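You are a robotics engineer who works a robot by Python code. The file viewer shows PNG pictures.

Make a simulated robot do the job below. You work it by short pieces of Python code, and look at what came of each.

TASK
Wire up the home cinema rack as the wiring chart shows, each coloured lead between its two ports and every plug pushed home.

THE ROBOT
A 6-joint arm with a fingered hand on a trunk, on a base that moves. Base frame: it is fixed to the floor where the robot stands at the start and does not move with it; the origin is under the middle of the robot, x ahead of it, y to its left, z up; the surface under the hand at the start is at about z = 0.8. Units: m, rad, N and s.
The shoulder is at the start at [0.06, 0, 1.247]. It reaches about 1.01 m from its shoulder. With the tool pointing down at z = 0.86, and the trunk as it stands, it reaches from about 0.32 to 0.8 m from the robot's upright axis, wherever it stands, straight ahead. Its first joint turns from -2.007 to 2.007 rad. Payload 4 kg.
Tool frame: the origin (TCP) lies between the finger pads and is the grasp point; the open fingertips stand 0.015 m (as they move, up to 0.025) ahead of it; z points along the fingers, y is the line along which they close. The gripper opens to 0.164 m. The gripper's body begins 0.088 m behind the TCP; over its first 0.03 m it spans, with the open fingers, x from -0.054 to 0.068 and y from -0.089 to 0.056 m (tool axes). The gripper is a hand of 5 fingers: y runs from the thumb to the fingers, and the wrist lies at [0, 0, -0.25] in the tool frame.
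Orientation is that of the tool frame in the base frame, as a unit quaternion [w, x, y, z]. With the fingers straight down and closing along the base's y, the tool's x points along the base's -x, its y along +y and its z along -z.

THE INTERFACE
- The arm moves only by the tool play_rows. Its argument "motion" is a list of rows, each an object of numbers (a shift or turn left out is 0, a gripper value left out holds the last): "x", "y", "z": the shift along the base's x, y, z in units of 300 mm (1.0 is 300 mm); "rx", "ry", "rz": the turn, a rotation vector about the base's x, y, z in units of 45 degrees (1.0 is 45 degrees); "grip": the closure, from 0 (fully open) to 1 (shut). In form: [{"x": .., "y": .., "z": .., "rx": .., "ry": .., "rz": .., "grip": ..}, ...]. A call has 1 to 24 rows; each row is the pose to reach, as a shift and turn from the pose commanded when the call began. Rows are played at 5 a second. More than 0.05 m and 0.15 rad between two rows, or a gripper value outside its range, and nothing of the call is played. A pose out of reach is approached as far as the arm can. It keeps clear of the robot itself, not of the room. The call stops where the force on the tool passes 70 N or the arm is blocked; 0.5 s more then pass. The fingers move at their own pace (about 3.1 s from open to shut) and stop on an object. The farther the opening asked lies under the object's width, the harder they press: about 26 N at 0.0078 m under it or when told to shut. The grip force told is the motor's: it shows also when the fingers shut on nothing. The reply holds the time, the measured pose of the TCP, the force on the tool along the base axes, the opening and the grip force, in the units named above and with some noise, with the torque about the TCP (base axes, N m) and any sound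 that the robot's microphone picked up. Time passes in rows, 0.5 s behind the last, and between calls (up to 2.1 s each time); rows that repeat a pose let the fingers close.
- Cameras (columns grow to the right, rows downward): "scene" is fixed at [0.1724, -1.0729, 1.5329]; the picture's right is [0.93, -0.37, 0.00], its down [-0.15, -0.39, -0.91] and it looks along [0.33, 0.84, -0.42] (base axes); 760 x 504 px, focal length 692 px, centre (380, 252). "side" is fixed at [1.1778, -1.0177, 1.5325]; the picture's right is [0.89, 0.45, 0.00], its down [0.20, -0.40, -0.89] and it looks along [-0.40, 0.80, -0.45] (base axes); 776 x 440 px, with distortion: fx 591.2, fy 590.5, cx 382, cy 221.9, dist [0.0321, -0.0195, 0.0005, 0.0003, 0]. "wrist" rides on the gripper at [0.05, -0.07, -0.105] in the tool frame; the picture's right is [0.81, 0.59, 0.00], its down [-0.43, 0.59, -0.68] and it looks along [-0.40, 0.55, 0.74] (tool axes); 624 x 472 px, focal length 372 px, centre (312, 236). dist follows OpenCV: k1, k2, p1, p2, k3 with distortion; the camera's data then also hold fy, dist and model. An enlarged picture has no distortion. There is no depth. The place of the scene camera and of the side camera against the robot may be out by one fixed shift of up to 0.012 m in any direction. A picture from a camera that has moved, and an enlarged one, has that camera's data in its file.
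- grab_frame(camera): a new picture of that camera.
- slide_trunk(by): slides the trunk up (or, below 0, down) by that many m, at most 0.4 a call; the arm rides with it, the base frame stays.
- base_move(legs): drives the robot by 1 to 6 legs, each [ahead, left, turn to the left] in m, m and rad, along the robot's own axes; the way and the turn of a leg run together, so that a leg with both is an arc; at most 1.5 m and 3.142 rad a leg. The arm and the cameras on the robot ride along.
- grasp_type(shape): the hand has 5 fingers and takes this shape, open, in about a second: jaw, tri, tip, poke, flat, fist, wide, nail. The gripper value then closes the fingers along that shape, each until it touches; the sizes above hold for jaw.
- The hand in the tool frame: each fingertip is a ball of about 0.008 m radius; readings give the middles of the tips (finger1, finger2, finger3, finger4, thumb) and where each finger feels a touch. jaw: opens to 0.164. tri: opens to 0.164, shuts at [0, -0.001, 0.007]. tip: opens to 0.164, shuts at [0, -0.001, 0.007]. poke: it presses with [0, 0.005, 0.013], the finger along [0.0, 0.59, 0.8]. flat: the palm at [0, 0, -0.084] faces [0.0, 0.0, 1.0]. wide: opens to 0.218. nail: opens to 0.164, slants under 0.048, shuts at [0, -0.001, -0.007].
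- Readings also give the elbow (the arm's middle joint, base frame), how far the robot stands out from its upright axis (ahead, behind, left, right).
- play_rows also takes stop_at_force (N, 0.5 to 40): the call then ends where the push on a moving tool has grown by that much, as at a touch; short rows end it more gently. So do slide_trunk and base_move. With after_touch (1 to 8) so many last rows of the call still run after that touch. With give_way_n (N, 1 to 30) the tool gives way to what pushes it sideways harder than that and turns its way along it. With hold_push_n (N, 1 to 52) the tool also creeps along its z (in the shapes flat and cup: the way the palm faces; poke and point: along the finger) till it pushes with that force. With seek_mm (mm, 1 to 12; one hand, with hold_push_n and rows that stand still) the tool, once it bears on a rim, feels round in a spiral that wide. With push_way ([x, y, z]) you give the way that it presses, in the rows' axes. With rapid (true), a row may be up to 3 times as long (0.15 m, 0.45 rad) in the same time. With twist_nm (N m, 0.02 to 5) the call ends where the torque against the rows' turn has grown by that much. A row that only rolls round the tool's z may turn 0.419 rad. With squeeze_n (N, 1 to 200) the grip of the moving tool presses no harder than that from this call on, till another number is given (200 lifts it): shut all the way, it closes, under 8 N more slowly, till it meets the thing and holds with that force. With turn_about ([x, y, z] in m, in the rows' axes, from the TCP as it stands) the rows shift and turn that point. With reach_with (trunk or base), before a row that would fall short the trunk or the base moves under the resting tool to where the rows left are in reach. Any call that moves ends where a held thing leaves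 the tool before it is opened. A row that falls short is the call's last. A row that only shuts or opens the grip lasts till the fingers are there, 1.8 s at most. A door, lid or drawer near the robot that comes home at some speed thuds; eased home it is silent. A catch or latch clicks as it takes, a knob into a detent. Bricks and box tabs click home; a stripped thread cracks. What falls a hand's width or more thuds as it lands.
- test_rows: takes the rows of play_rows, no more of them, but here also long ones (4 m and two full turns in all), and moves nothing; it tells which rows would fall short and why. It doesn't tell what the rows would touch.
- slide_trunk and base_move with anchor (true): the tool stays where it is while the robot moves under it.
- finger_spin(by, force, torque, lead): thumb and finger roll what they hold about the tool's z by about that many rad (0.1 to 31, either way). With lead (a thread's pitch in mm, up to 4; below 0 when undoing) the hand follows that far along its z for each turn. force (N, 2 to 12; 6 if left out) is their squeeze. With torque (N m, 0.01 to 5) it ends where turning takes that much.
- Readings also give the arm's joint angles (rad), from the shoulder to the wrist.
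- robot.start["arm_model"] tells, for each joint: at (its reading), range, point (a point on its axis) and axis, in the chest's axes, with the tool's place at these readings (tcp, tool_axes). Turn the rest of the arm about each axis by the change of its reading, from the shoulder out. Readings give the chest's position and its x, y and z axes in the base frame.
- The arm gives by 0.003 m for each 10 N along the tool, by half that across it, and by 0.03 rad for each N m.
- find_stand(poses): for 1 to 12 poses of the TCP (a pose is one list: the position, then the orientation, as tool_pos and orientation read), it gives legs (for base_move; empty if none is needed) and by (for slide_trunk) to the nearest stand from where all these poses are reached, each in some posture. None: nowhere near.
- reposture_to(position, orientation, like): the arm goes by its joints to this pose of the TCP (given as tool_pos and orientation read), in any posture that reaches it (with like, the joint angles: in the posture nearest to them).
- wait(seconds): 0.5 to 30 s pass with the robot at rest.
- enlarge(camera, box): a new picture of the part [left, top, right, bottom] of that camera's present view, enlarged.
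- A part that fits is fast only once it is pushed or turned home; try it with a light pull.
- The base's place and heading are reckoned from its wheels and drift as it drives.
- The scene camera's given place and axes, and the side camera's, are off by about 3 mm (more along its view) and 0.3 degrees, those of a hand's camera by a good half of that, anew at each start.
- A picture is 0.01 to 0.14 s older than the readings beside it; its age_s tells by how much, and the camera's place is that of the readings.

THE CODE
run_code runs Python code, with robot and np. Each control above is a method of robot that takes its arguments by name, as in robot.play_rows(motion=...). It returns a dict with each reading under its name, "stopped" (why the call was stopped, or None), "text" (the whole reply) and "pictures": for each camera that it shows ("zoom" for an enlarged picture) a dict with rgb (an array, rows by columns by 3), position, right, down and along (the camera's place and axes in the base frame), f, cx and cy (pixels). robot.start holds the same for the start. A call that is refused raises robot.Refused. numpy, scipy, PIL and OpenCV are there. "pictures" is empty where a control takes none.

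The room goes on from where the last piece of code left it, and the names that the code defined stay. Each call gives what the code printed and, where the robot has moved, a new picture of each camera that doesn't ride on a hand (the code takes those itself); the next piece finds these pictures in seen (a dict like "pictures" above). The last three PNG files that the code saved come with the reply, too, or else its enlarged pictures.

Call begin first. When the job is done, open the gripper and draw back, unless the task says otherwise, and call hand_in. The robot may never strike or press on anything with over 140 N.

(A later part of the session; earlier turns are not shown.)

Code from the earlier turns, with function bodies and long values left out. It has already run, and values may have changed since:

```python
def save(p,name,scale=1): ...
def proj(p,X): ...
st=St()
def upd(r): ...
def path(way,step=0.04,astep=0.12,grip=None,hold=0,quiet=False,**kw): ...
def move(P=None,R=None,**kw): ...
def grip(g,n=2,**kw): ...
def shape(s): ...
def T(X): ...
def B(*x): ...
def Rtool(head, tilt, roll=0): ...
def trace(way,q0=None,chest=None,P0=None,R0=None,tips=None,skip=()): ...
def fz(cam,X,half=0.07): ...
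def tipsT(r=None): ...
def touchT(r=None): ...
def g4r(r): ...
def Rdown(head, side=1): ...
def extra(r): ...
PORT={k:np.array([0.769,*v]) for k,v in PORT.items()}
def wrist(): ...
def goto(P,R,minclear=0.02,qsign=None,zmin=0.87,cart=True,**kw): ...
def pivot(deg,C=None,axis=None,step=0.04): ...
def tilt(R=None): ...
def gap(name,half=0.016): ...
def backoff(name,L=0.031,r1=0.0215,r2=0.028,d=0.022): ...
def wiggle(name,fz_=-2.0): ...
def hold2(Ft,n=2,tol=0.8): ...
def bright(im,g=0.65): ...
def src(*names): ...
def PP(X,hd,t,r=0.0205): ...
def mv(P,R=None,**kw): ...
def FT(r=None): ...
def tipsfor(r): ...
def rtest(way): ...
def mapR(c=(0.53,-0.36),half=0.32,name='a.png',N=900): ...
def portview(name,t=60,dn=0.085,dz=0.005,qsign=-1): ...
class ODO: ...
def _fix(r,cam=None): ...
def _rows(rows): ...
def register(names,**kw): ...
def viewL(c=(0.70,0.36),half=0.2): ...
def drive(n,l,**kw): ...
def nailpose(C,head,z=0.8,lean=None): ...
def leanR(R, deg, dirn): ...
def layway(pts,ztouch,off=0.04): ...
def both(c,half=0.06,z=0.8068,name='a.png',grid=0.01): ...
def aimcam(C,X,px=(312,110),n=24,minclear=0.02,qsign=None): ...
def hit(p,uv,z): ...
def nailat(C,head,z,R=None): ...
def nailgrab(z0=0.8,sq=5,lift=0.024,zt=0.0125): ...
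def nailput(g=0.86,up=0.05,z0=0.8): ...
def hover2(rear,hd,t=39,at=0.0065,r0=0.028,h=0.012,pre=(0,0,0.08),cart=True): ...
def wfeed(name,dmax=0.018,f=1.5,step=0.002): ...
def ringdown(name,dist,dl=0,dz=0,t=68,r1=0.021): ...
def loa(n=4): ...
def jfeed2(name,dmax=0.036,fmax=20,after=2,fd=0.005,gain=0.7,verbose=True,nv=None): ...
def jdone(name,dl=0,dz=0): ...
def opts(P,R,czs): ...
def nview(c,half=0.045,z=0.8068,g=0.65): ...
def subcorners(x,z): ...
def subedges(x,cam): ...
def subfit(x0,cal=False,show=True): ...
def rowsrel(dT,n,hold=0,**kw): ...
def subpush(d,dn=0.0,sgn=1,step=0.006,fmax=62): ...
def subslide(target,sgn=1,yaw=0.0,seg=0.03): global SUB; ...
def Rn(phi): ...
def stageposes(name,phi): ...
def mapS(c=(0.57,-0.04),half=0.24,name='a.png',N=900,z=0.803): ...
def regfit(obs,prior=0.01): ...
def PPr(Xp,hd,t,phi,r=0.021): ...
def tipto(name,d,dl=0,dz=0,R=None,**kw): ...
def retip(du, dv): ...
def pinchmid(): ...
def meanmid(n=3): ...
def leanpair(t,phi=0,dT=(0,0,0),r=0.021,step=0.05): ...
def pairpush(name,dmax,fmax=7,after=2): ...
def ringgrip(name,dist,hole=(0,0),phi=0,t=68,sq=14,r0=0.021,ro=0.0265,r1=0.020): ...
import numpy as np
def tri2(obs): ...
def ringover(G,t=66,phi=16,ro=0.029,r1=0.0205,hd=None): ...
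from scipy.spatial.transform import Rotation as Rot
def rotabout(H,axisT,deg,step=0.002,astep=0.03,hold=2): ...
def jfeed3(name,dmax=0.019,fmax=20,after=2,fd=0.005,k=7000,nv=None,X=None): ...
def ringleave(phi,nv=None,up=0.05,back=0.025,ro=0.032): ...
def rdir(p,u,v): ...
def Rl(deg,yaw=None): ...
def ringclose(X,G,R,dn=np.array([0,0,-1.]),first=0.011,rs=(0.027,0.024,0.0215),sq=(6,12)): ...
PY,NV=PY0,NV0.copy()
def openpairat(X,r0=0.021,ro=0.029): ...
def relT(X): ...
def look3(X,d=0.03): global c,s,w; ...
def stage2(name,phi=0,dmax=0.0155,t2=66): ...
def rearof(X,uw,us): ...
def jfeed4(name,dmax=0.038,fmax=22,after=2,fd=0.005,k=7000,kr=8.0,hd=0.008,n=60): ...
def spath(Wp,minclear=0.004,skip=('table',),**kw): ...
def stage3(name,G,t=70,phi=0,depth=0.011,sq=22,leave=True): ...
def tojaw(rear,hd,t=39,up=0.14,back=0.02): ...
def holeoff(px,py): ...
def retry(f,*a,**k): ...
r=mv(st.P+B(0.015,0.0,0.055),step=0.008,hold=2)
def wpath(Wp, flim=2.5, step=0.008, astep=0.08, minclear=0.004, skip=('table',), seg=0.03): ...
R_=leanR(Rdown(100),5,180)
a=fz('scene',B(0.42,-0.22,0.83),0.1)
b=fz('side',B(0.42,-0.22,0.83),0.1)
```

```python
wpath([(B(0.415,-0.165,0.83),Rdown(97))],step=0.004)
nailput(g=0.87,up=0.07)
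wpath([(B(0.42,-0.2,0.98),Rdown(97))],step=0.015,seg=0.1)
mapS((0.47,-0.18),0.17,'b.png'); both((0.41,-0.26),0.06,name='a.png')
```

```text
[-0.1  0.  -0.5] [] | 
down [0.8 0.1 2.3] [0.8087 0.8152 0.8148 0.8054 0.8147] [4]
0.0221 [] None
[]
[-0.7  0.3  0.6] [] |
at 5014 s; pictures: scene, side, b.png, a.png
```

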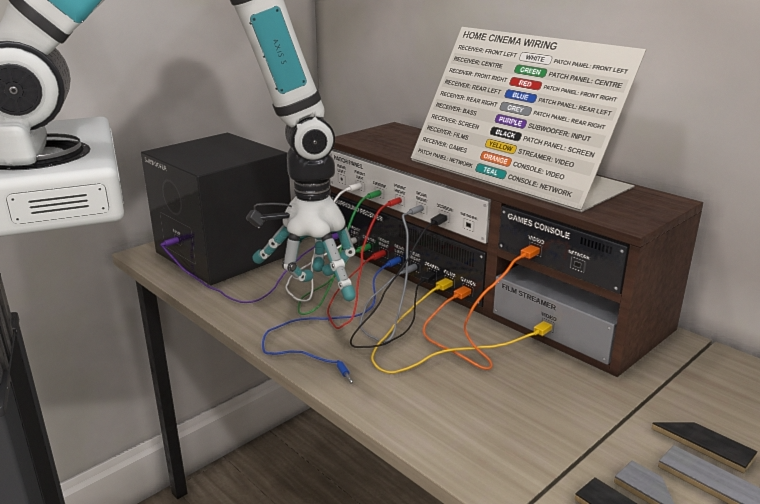

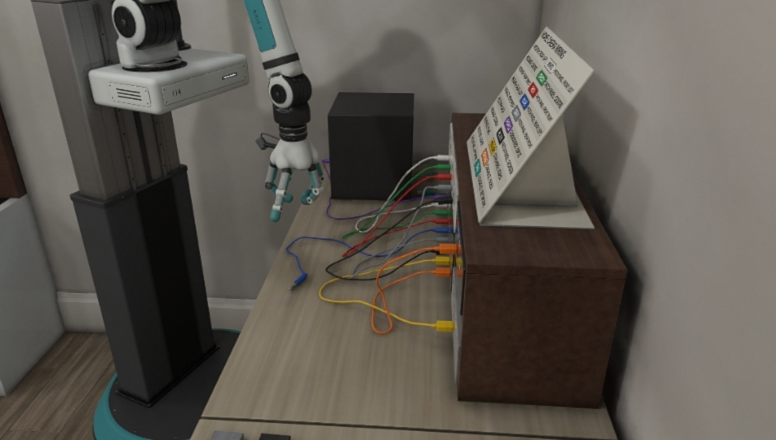

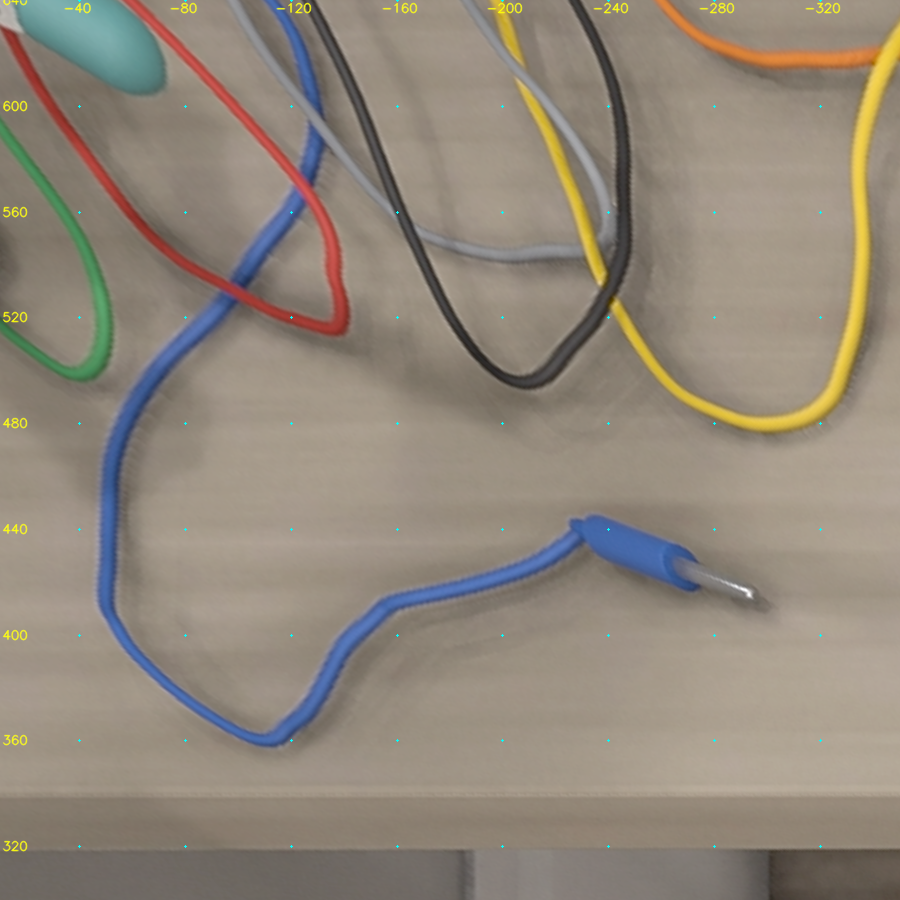

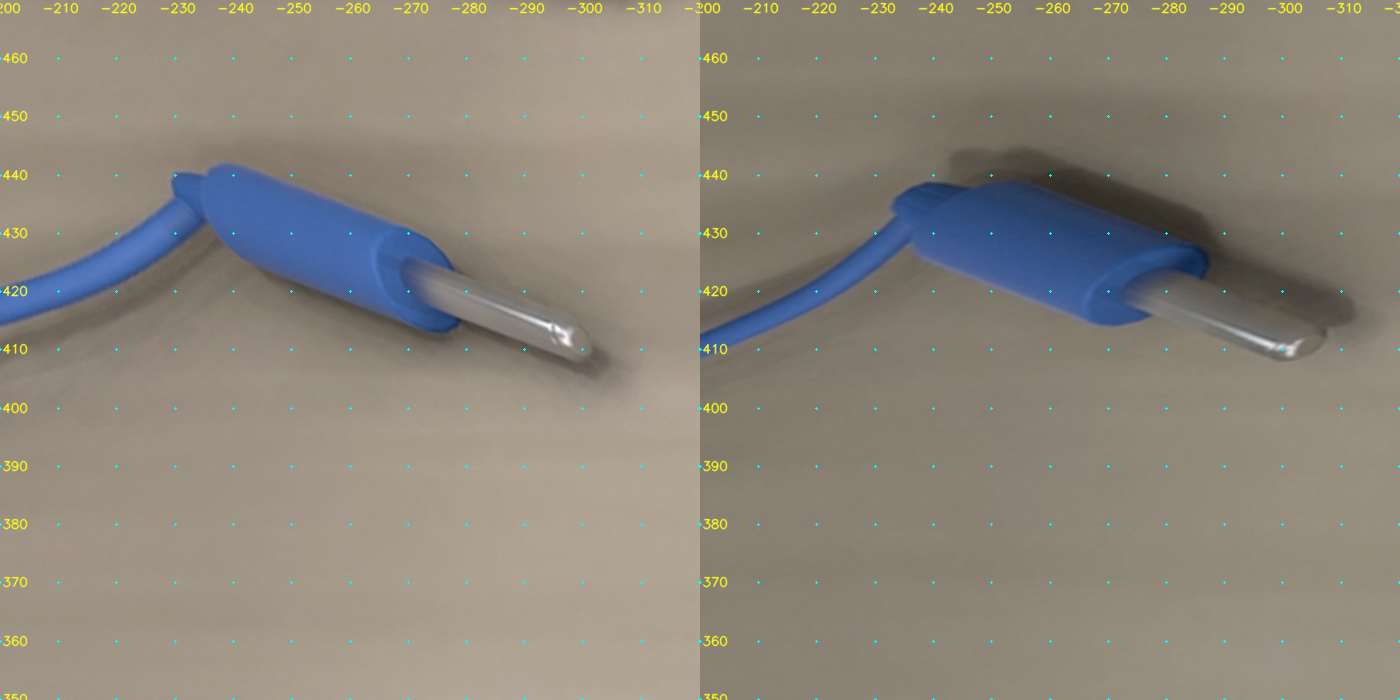

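```python
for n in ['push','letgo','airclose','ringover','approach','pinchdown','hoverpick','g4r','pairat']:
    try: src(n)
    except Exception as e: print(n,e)
print({k:np.round(v,4).tolist() for k,v in PORT.items()})
a=fz('scene',B(PORT['rSCR']-[0.02,0,0]),0.035); b=fz('scene',B(PORT['pSCR']-[0.02,0,0]),0.035)
save(np.hstack([bright(a['rgb'],0.5),bright(b['rgb'],0.6)]),'a.png')
```

```text
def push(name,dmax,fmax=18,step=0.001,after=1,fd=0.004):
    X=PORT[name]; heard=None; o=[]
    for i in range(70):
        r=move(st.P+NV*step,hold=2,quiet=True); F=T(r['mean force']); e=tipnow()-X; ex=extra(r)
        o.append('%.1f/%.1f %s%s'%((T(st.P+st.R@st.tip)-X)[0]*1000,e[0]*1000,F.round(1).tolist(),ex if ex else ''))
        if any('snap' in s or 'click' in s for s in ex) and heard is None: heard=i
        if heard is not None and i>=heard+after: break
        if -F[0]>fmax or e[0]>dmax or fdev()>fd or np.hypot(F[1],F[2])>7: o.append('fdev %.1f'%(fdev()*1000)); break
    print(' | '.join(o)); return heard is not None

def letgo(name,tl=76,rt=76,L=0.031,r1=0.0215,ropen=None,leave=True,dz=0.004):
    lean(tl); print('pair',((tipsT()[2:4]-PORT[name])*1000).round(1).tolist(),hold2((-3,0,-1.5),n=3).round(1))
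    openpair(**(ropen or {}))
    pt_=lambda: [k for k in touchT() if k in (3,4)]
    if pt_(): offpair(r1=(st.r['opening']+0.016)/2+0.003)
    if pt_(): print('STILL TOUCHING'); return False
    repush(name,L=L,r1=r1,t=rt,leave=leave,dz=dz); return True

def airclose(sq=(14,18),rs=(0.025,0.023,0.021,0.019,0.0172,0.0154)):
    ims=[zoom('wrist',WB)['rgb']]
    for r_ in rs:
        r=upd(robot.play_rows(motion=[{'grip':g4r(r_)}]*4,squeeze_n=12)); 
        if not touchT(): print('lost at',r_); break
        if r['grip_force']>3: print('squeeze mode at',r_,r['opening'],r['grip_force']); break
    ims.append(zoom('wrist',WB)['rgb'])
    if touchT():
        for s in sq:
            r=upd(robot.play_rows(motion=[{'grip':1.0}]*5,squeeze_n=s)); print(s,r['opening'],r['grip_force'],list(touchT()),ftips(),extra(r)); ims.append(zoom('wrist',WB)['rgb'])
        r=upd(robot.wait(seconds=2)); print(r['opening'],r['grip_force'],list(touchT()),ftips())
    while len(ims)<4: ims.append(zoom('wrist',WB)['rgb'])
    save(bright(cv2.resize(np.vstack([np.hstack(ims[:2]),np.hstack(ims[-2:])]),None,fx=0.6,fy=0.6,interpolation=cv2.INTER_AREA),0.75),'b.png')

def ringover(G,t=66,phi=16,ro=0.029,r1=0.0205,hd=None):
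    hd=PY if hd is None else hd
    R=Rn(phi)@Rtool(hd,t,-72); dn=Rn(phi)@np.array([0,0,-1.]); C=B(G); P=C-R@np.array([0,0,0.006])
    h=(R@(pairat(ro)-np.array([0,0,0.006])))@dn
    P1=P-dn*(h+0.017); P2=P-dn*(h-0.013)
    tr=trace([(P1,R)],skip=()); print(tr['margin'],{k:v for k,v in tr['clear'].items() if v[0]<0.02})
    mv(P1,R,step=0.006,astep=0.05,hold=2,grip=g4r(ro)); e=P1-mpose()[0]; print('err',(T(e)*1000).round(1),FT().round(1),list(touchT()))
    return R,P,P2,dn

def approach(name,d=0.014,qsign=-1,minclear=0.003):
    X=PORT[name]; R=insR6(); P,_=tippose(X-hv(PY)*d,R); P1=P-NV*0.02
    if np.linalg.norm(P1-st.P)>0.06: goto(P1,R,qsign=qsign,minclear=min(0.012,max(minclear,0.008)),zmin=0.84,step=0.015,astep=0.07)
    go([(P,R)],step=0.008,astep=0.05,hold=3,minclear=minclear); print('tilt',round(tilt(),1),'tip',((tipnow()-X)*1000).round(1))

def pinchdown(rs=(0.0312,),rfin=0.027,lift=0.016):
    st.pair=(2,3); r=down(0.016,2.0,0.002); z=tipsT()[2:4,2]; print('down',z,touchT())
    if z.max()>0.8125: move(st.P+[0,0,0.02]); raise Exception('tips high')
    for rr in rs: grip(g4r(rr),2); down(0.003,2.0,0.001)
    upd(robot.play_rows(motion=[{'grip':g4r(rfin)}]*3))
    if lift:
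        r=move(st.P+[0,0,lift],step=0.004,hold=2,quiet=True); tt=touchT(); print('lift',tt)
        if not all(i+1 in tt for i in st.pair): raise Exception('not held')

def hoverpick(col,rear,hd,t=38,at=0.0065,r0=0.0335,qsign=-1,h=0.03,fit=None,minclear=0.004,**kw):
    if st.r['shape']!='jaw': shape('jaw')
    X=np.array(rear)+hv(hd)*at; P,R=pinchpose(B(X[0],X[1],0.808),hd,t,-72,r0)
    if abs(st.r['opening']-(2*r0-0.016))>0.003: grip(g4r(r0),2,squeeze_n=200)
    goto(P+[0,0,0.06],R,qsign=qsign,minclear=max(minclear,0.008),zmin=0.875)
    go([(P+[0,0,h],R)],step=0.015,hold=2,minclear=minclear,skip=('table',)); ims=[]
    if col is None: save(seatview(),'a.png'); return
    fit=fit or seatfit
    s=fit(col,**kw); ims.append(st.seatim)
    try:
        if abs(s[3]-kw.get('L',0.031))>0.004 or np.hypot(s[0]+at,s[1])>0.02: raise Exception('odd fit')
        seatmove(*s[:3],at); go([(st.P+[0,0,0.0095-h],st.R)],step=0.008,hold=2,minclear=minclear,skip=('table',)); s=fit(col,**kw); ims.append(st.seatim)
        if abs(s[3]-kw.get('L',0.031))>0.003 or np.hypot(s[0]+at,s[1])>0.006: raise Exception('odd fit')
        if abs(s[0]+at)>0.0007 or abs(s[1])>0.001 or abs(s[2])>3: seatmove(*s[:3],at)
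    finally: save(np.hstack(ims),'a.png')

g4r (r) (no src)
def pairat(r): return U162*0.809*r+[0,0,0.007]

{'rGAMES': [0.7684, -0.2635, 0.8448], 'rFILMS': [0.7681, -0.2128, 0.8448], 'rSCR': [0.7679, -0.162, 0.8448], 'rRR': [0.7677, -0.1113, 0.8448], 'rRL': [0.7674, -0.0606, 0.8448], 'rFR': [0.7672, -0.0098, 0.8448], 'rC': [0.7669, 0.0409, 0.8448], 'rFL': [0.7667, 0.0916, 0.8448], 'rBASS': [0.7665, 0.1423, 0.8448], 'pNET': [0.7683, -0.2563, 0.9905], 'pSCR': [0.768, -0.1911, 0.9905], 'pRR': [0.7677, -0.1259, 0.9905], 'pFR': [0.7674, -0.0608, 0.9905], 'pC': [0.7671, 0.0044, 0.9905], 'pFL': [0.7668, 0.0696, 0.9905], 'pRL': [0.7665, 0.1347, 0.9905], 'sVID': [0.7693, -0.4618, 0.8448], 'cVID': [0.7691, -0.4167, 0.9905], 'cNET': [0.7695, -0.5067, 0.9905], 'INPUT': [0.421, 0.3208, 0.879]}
at 5014 s; pictures: a.png
```

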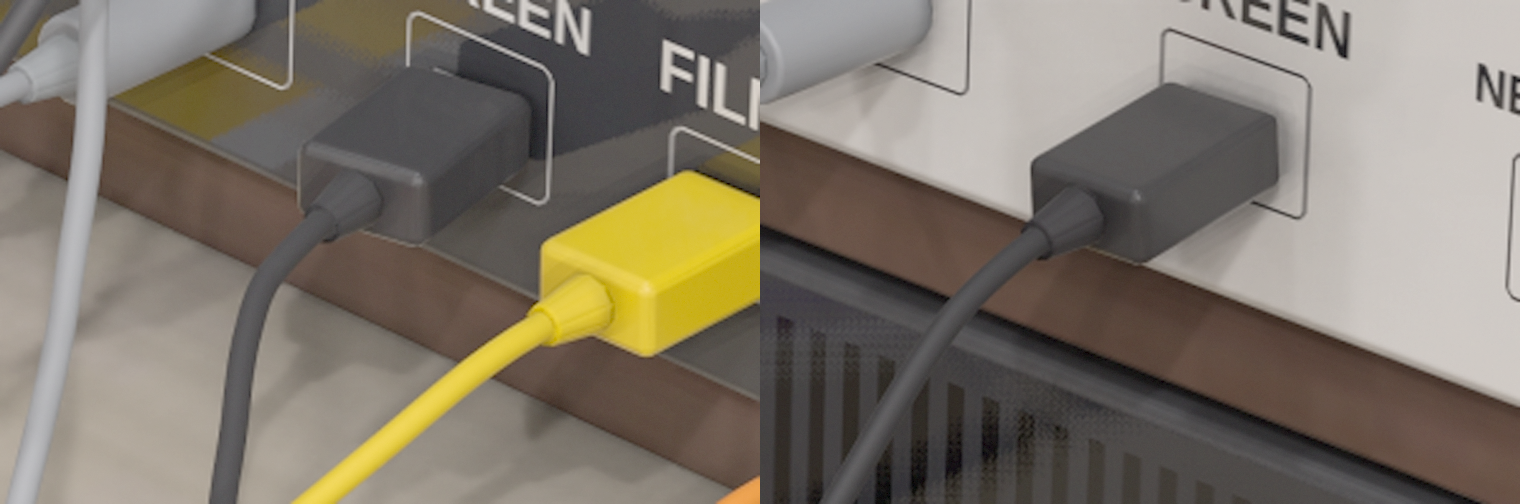

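```python
import linecache,re
exec('''def lean(tgt,Ft=(-8,0,-2.0),name=None,stepd=4):
    o=[]
    for k in range(14):
        if tilt()>tgt-0.5: break
        w=pivot(min(stepd,tgt-tilt())); t=trace(w)
        if t['margin']<0.03 or t['clear'].get('table',(1,))[0]<0.012: print('lean limit',t); break
        r=path(w,hold=1,quiet=True); F=hold2(Ft,n=4 if r['stopped'] else 2); o.append((round(tilt()),F.round(1).tolist(),bool(r['stopped'])))
    print(o)''')
spath([(B(0.50,-0.2,1.10),Rdown(60))],step=0.02)
shape('jaw'); grip(g4r(0.028),2,squeeze_n=200)
name='pSCR'; X=PORT[name]
P_,R_=PP(X+[-0.11,0,0.09],PY,60,0.028)
retry(goto,P_,R_,qsign=-1,cart=False,zmin=1.05)
print(st.r['joint angles'])
Wp=[PP(X+[-0.06,0,0.05],PY,72,0.028),PP(X+[-0.052,0,0.025],PY,72,0.028)]
print(trace(Wp+[PP(X+[-0.05,0,0.0],PY,72,0.028)]))
wpath(Wp,step=0.008); look3(X,0.03)
```

```text
[ 0.4  0.2 -0.3] []  | 
[0.026, 0.661, 0.0, 2.128, -0.541, -0.73, 2.096]
{'q': array([-0.  ,  1.07,  0.  ,  1.85, -0.42, -1.05,  1.98]), 'margin': 0.36, 'maxstep': 0.08, 'err': 0.0, 'clear': {'rack': (0.026, 'tip'), 'chart': (0.044, 'tip'), 'pl_pSCR': (0.001, 'tip'), 'pl_pRR': (0.029, 'knuckle')}}
[-0.1 -0.2  0.3] [] | [ 0.1 -0.   1. ] [] |
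at 5029 s; pictures: scene, side, a.png, b.png
```

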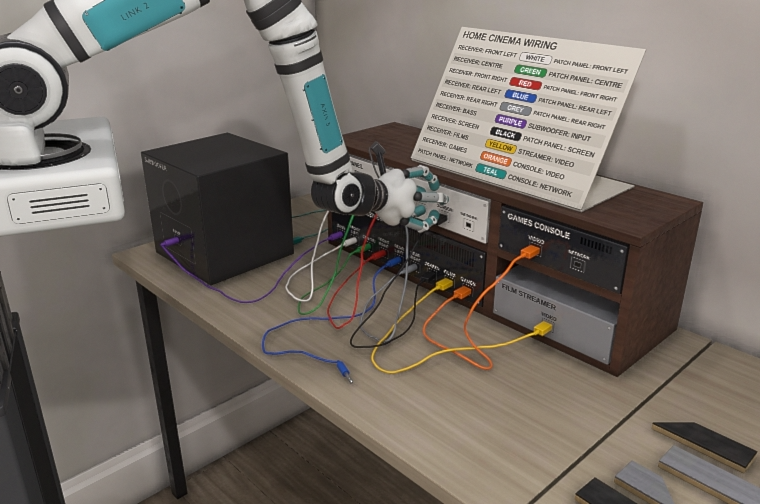

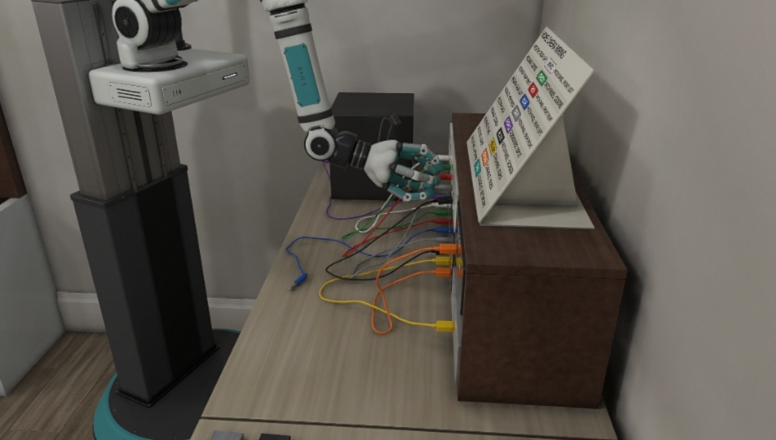

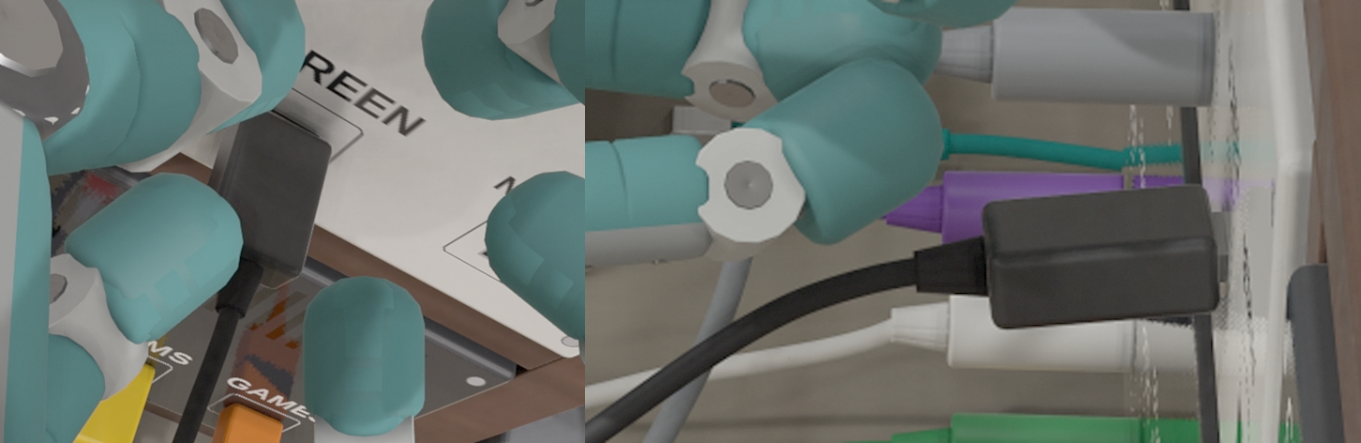

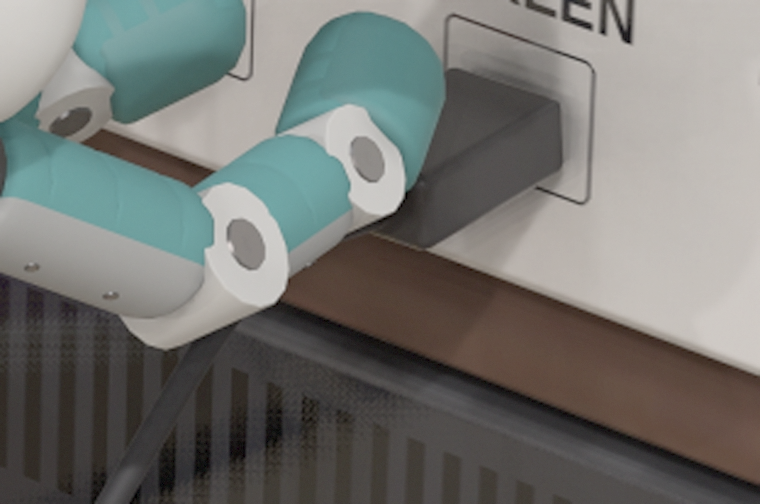

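```python
Xr=rearof(X,(248,265),(985,268)); Xe=rearof(X,(232,308),(917,272))
Cp=X+[-0.050,Xr[1],Xr[2]+0.002]
mv(*PP(Cp,PY,72,0.028),step=0.004,hold=2); print(FT().round(1),touchT())
path([PP(Cp,PY,72,0.0215)],step=0.004,grip=g4r(0.0215),hold=3,quiet=True); print(FT().round(1),touchT(),((tipsT()[2:4]-X)*1000).round(1).tolist())
look3(X,0.03)
```

```text
rear [-33.7  -1.8  -3.7]
rear [-43.2  -1.6  -4.8]
[ 0.3 -0.1 -0.1] {}
[-0.1 -0.1 -0.2] {} [[-49.4, -12.4, -3.1], [-49.4, 12.7, -1.6]]
at 5032 s; pictures: scene, side, a.png, b.png
```

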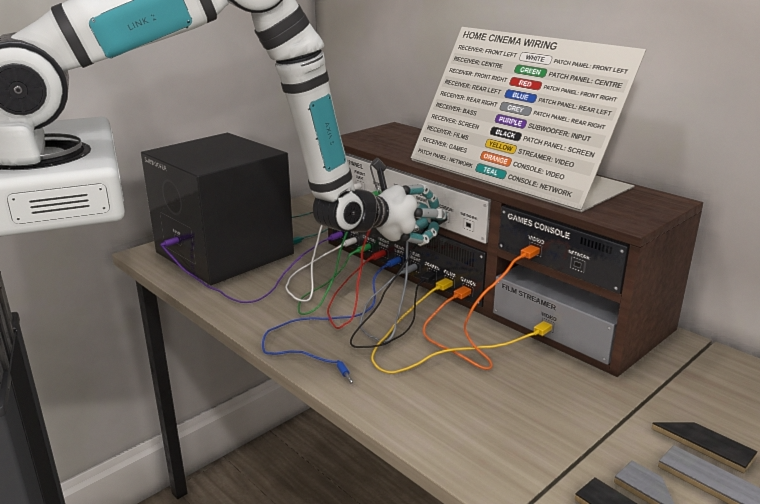

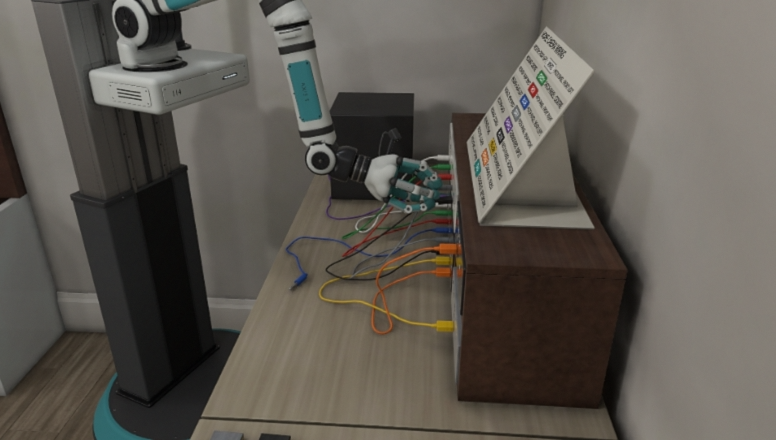

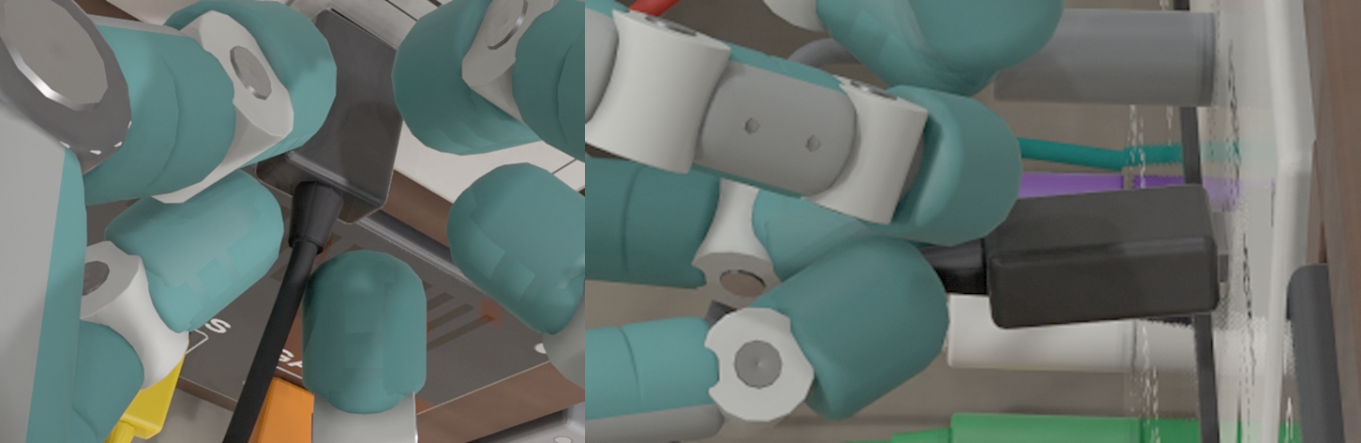

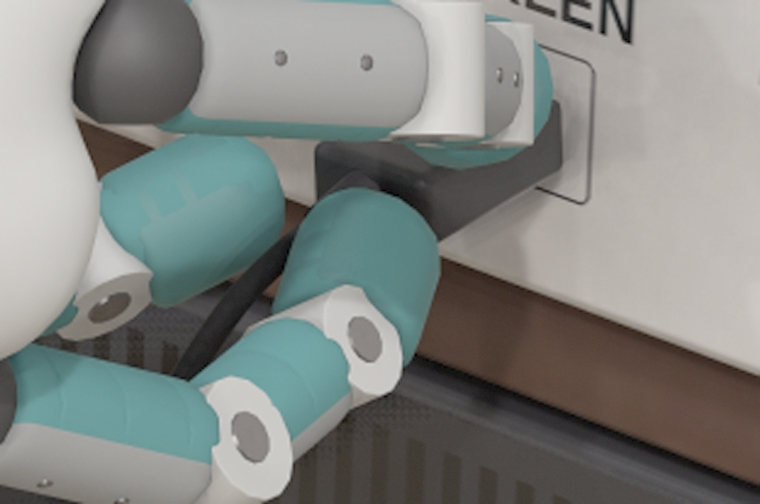

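```python
def shove(name,fmax=14,up=0.004,L=0.031,after=2):
    X=PORT[name]; o=[]; ra=0; F=np.zeros(3); heard=None
    for i in range(30):
        dz=0.0008 if (F[0]<-1.2 and ra<up and F[2]>-1.5) else 0; ra+=dz
        dl=np.clip(F[1]/5000,-0.0004,0.0004)*(abs(F[1])>1.2)
        r=move(st.P+NV*(0.0015 if F[0]>-0.8 else 0.0008)+B(0,dl,dz),hold=2,quiet=True); F=T(r['mean force']); ex=extra(r); d=tipsT()[2:4,0].mean()-X[0]
        o.append('%.1f %s%s'%(d*1000,F.round(1).tolist(),ex or ''))
        if any('snap' in q or 'click' in q for q in ex) and heard is None: heard=i
        if (heard is not None and i>=heard+after) or -F[0]>fmax or d>-L-0.001: break
    print(' | '.join(o),relT(X)); return heard is not None
ok=shove(name); look3(X,0.025)
```

```text
-47.6 [0.1, -0.4, -0.0] | -47.8 [0.4, 0.4, 0.0] | -46.0 [0.2, -0.4, -0.1] | -45.6 [-0.4, -0.5, -0.0] | -43.8 [-1.6, 0.4, 0.1] | -44.6 [-4.3, 0.8, -0.1] | -44.2 [-6.0, 1.2, -0.6] | -43.6 [-7.3, 1.9, -0.8] | -42.6 [-9.3, 1.9, -0.7] | -42.5 [-9.4, 0.8, -1.1] | -42.3 [-8.8, 0.4, -0.8] | -42.7 [-11.3, 0.2, 0.0] | -42.7 [-13.0, 0.6, -0.3] | -42.6 [-13.1, 1.0, 0.3] | -43.2 [-13.9, 0.9, 0.1] | -40.6 [-16.0, -0.6, -0.5] {3: [-32.3, -10.8, -2.3], 4: [-32.3, 9.8, -2.8]}
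at 5045 s; pictures: scene, side, a.png, b.png
```

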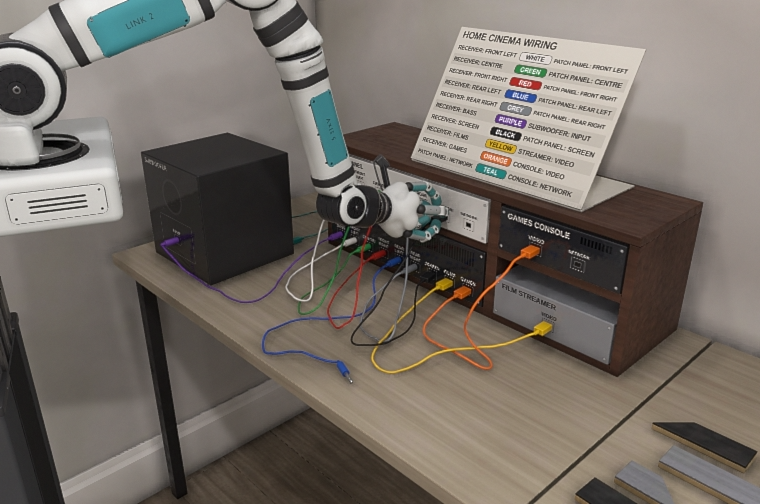

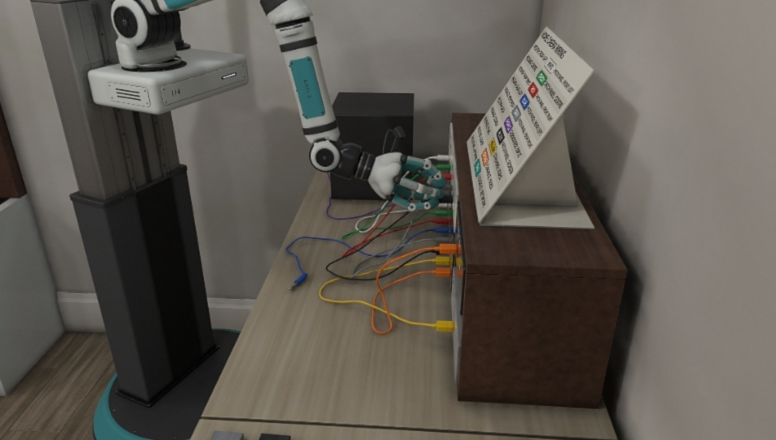

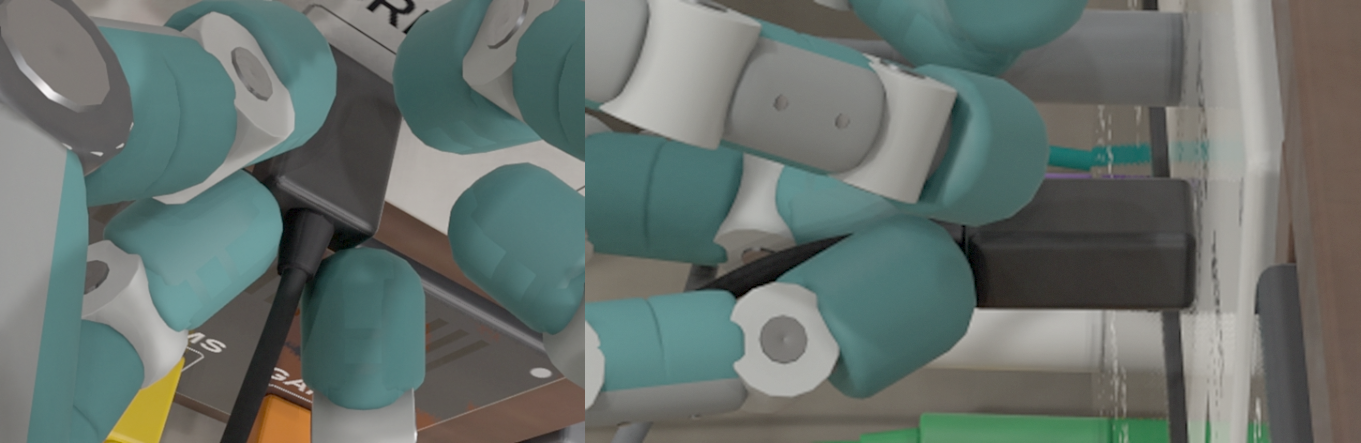

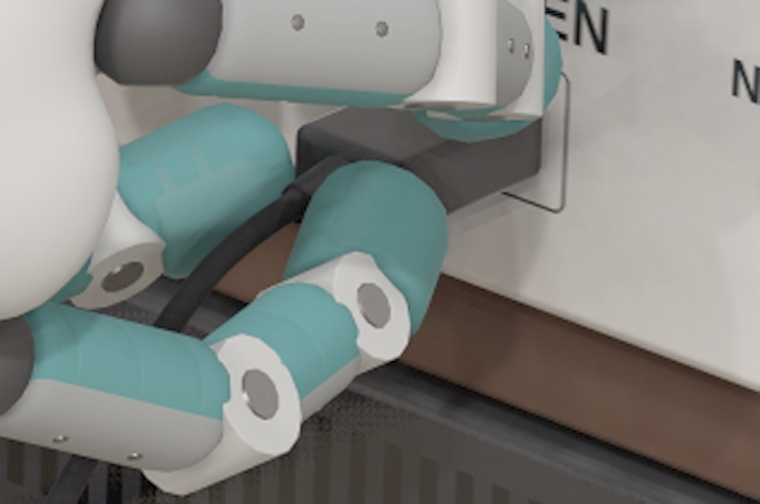

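```python
G=[gap(name,0.024)]; wiggle(name); G.append(gap(name,0.024))
backoff(name,0.031,0.0215); robot.wait(seconds=1); G.append(gap(name,0.024)); print(FT().round(1),touchT())
save(np.hstack([bright(g[40:400,180:640],0.7) for g in G]),'b.png')
```

```text
[[-15.7, -0.3, 0.2], [-15.7, -0.4, -0.0], [-15.4, -0.6, -1.4], [-15.6, 0.6, -1.7], [-15.3, -0.6, -3.3]] [-16.6   0.3  -3.1] []
[-0.4  0.4  0.6] {}
at 5056 s; pictures: scene, side, b.png
```

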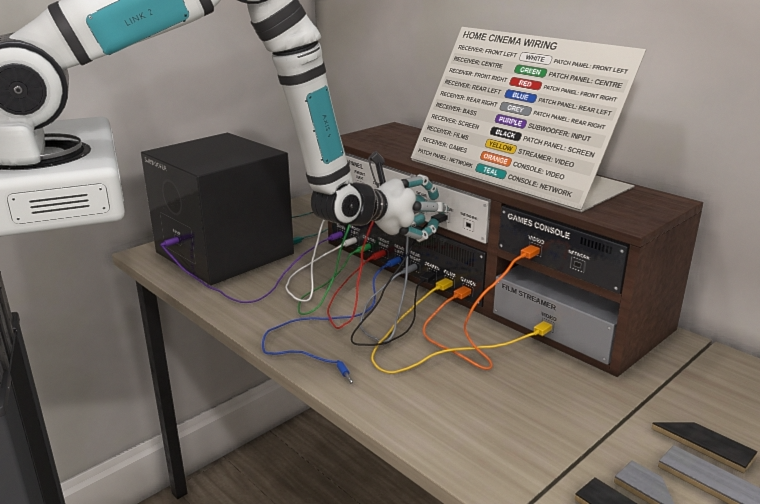

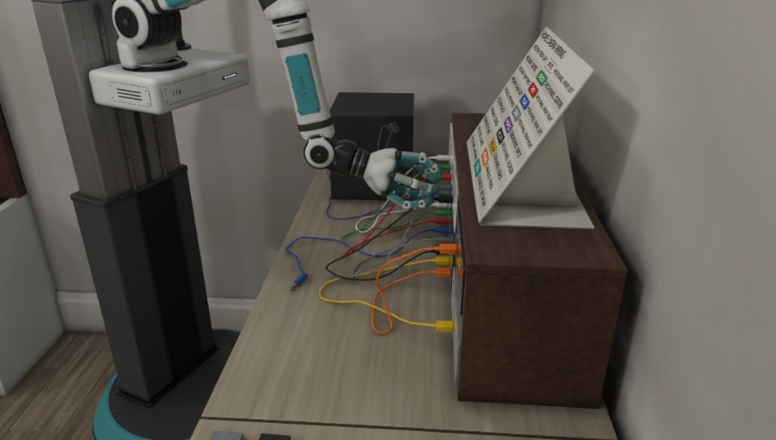

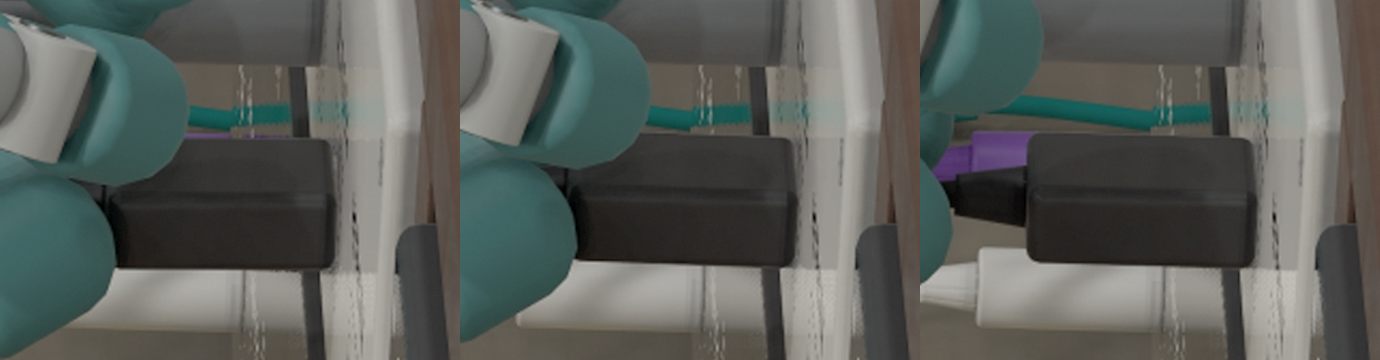

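```python
wpath([(st.P+B(-0.015,0,0.04),st.R),(B(0.62,-0.17,1.09),Rtool(0,58,-72))],step=0.01)
grip(g4r(0.012),3,squeeze_n=200)
wpath([(B(0.55,-0.162,1.02),Rtool(0,45,-72))],step=0.015,seg=0.1)
name='rSCR'; X=PORT[name]
save(bright(wrist()['rgb'],0.7),'a.png')
a=fz('scene',B(0.63,-0.17,0.89),0.14); b=fz('side',B(0.63,-0.17,0.89),0.14)
save(np.hstack([bright(a['rgb'][:440],0.7),bright(b['rgb'][:440],0.7)]),'b.png'); SA,SB=a,b
```

```text
[-0.6  0.7 -0.2] [] | [-0.4 -0.4 -0.4] [] | 
[-1.2 -0.8  0.1] [] |
at 5064 s; pictures: scene, side, a.png, b.png
```

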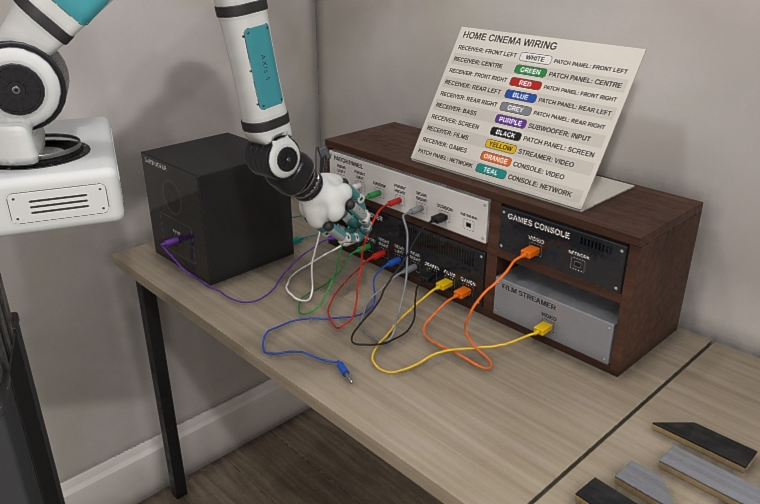

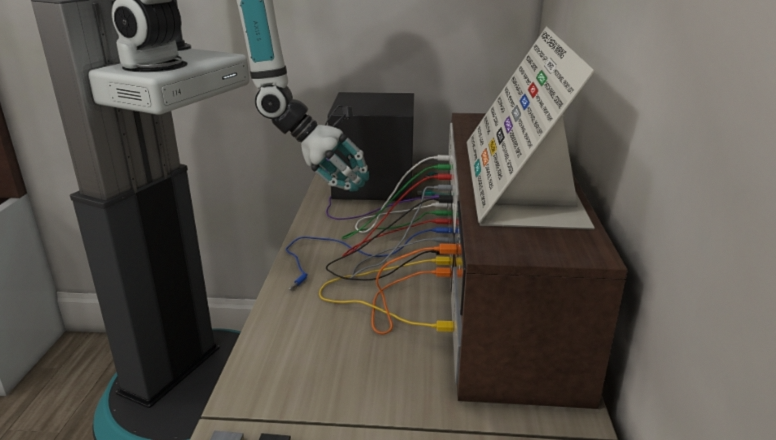

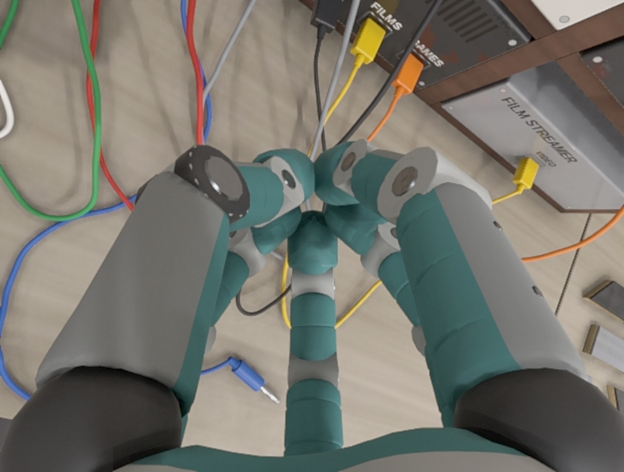

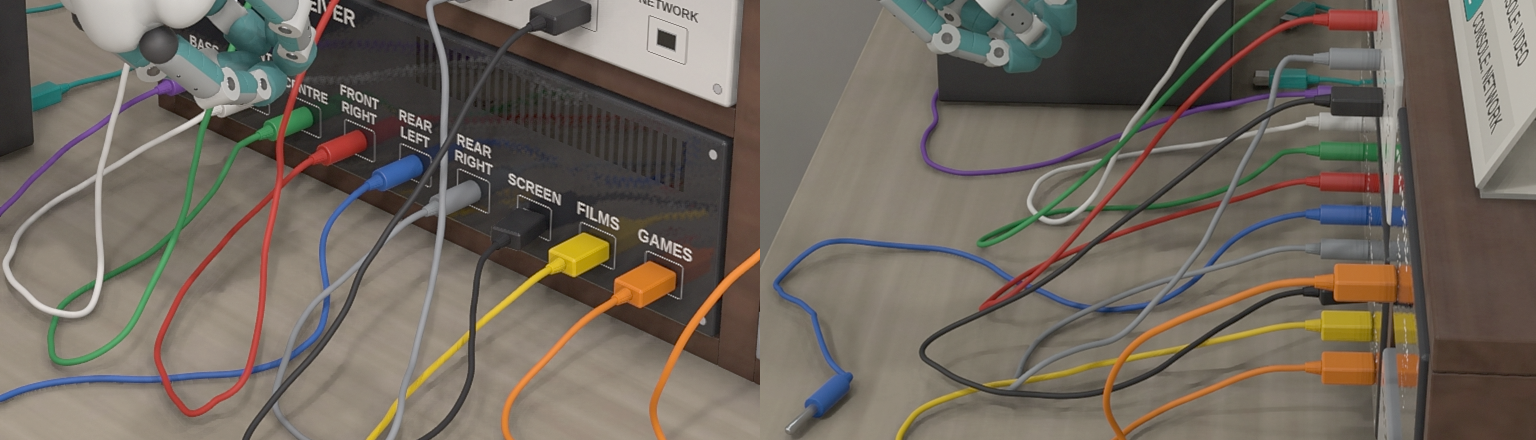

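```python
def curve3(ca,cb,SA=None,SB=None):
    cb=np.array(cb,float); cb[:,0]-=760; t=np.linspace(0,len(cb)-1,200); D=np.stack([np.interp(t,np.arange(len(cb)),cb[:,i]) for i in (0,1)],1); o=[]
    for u,v in ca:
        best=None
        for q in D:
            Xq=tri2([(SA,u,v),(SB,q[0],q[1])]); e=np.linalg.norm(proj(SA,Xq)-[u,v])+np.linalg.norm(proj(SB,Xq)-q)
            if best is None or e<best[0]: best=(e,T(Xq))
        o.append(np.r_[best[1],best[0]])
    return np.array(o).round(3)
print(curve3([(533,28),(495,60),(455,135),(420,190),(385,240),(345,305),(300,360),(260,420)],[(1303,100),(1250,125),(1190,165),(1130,215),(1070,265),(1010,300),(950,328),(922,352)],SA,SB))
print(curve3([(430,5),(440,70),(443,150),(440,230),(425,310),(405,390),(393,430)],[(1303,58),(1280,70),(1265,120),(1240,170),(1210,235),(1170,290),(1130,335),(1050,360),(1015,385)],SA,SB))
print(curve3([(330,0),(305,70),(283,140),(272,220),(262,300),(245,380),(195,412)],[(1313,20),(1250,45),(1190,95),(1130,170),(1070,240),(1020,280),(985,305)],SA,SB))
```

```text
[[ 0.719 -0.201  0.995  0.946]
 [ 0.699 -0.191  0.979  0.165]
 [ 0.653 -0.205  0.952  0.493]
 [ 0.628 -0.203  0.927  1.06 ]
 [ 0.606 -0.199  0.903  0.799]
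 [ 0.576 -0.199  0.874  0.34 ]
 [ 0.545 -0.196  0.85   0.352]
 [ 0.508 -0.205  0.832  0.663]]
[[ 0.716 -0.123  0.987  0.181]
 [ 0.697 -0.151  0.961  0.37 ]
 [ 0.678 -0.172  0.924  0.739]
 [ 0.659 -0.189  0.886  0.389]
 [ 0.633 -0.204  0.851  0.668]
 [ 0.586 -0.235  0.832  0.729]
 [ 0.558 -0.254  0.827  0.2  ]]
[[ 0.699 -0.057  0.976  0.157]
 [ 0.655 -0.083  0.952  0.866]
 [ 0.627 -0.094  0.92   0.176]
 [ 0.597 -0.117  0.888  0.413]
 [ 0.567 -0.141  0.858  0.428]
 [ 0.527 -0.171  0.835  0.443]
 [ 0.511 -0.147  0.81   0.213]]
at 5064 s; pictures: none, as the robot has not moved
```

```python
Wp=[(B(0.60,-0.150,0.96),Rtool(0,46,-72)),(B(0.64,-0.150,0.90),Rtool(0,52,-72)),(B(0.685,-0.156,0.882),Rtool(0,60,-72))]
print(trace(Wp+[PP(X+[-0.052,0,0.022],PY,66,0.028)]))
wpath(Wp,step=0.006,seg=0.02,flim=2.0)
r=path([PP(X+[-0.062,0,0.024],PY,64,0.02)],step=0.004,grip=g4r(0.02),hold=1,quiet=True); print(FT().round(1),touchT())
r=path([PP(X+[-0.054,0,0.022],PY,66,0.028)],step=0.004,grip=g4r(0.028),hold=2,quiet=True); print(FT().round(1),touchT())
look3(X,0.03)
```

```text
{'q': array([-0.07,  1.34,  0.  ,  1.65, -0.34, -1.  ,  1.94]), 'margin': 0.28, 'maxstep': 0.06, 'err': 0.0, 'clear': {'table': (0.057, 'knuckle'), 'rack': (0.028, 'tip'), 'pl_rFILMS': (0.032, 'knuckle'), 'pl_rRR': (0.032, 'knuckle'), 'pl_rSCR': (0.019, 'tip'), 'pl_pSCR': (0.037, 'knuckle'), 'pl_pRR': (0.041, 'knuckle')}}
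[ 0.3  1.1 -0.4] [] | [ 0.8  0.4 -0.6] [] | [0.3 0.4 0.8] [] | 
[-0.3 -0.7  1.2] {}
[-0.3  0.  -0.2] {}
at 5080 s; pictures: scene, side, a.png, b.png
```

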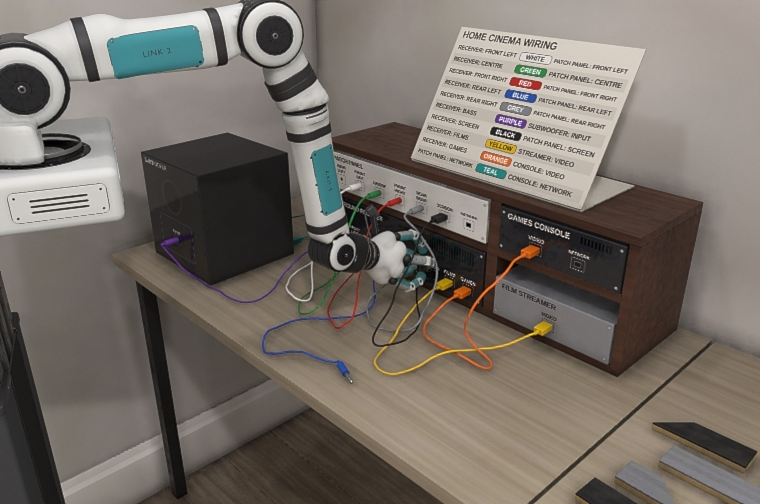

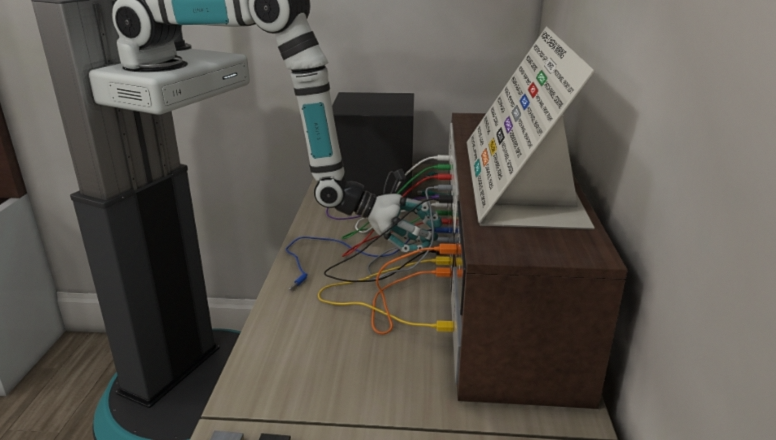

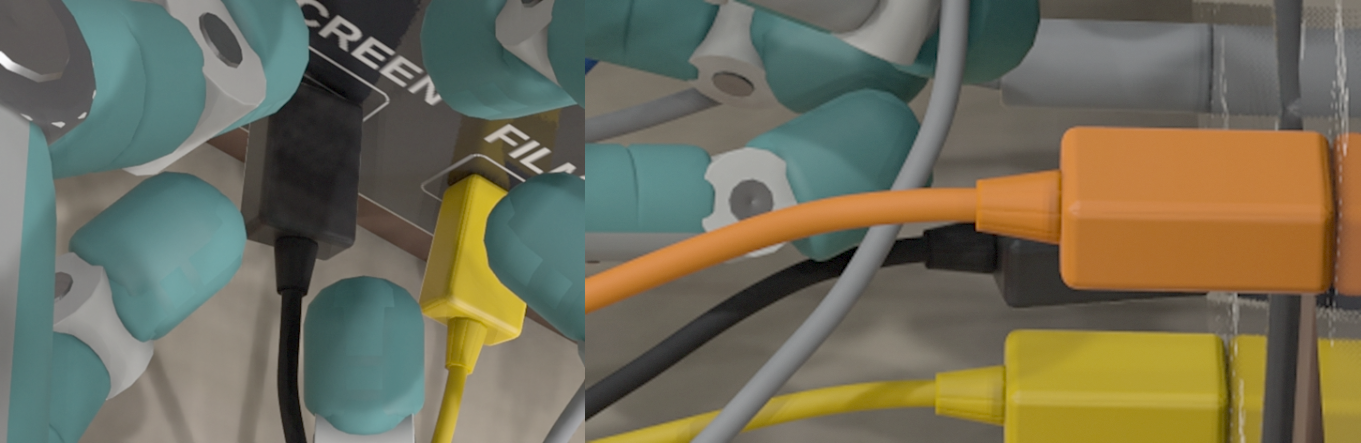

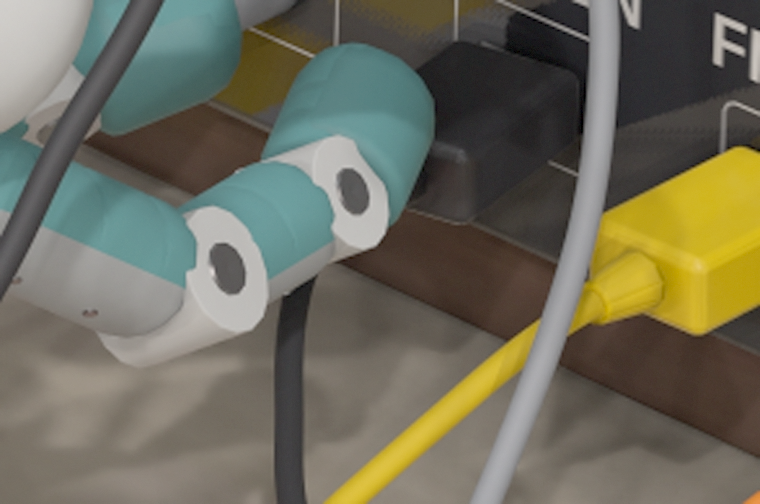

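```python
Xr=rearof(X,(296,245),(998,250)); Xe=rearof(X,(289,293),(927,248))
Cp=X+[-0.050,(Xr[1]+Xe[1])/2,Xr[2]+0.002]
mv(*PP(Cp,PY,66,0.028),step=0.004,hold=2); print(FT().round(1),touchT())
path([PP(Cp,PY,66,0.0215)],step=0.004,grip=g4r(0.0215),hold=3,quiet=True); print(FT().round(1),touchT(),((tipsT()[2:4]-X)*1000).round(1).tolist())
look3(X,0.03)
```

```text
rear [-33.2  -8.7  -0.6]
rear [-43.7 -10.    0.1]
[-0.4  0.6  0.2] {}
[-0.4  0.   0.6] {} [[-49.9, -23.0, 3.5], [-50.1, 2.0, 4.7]]
at 5083 s; pictures: scene, side, a.png, b.png
```

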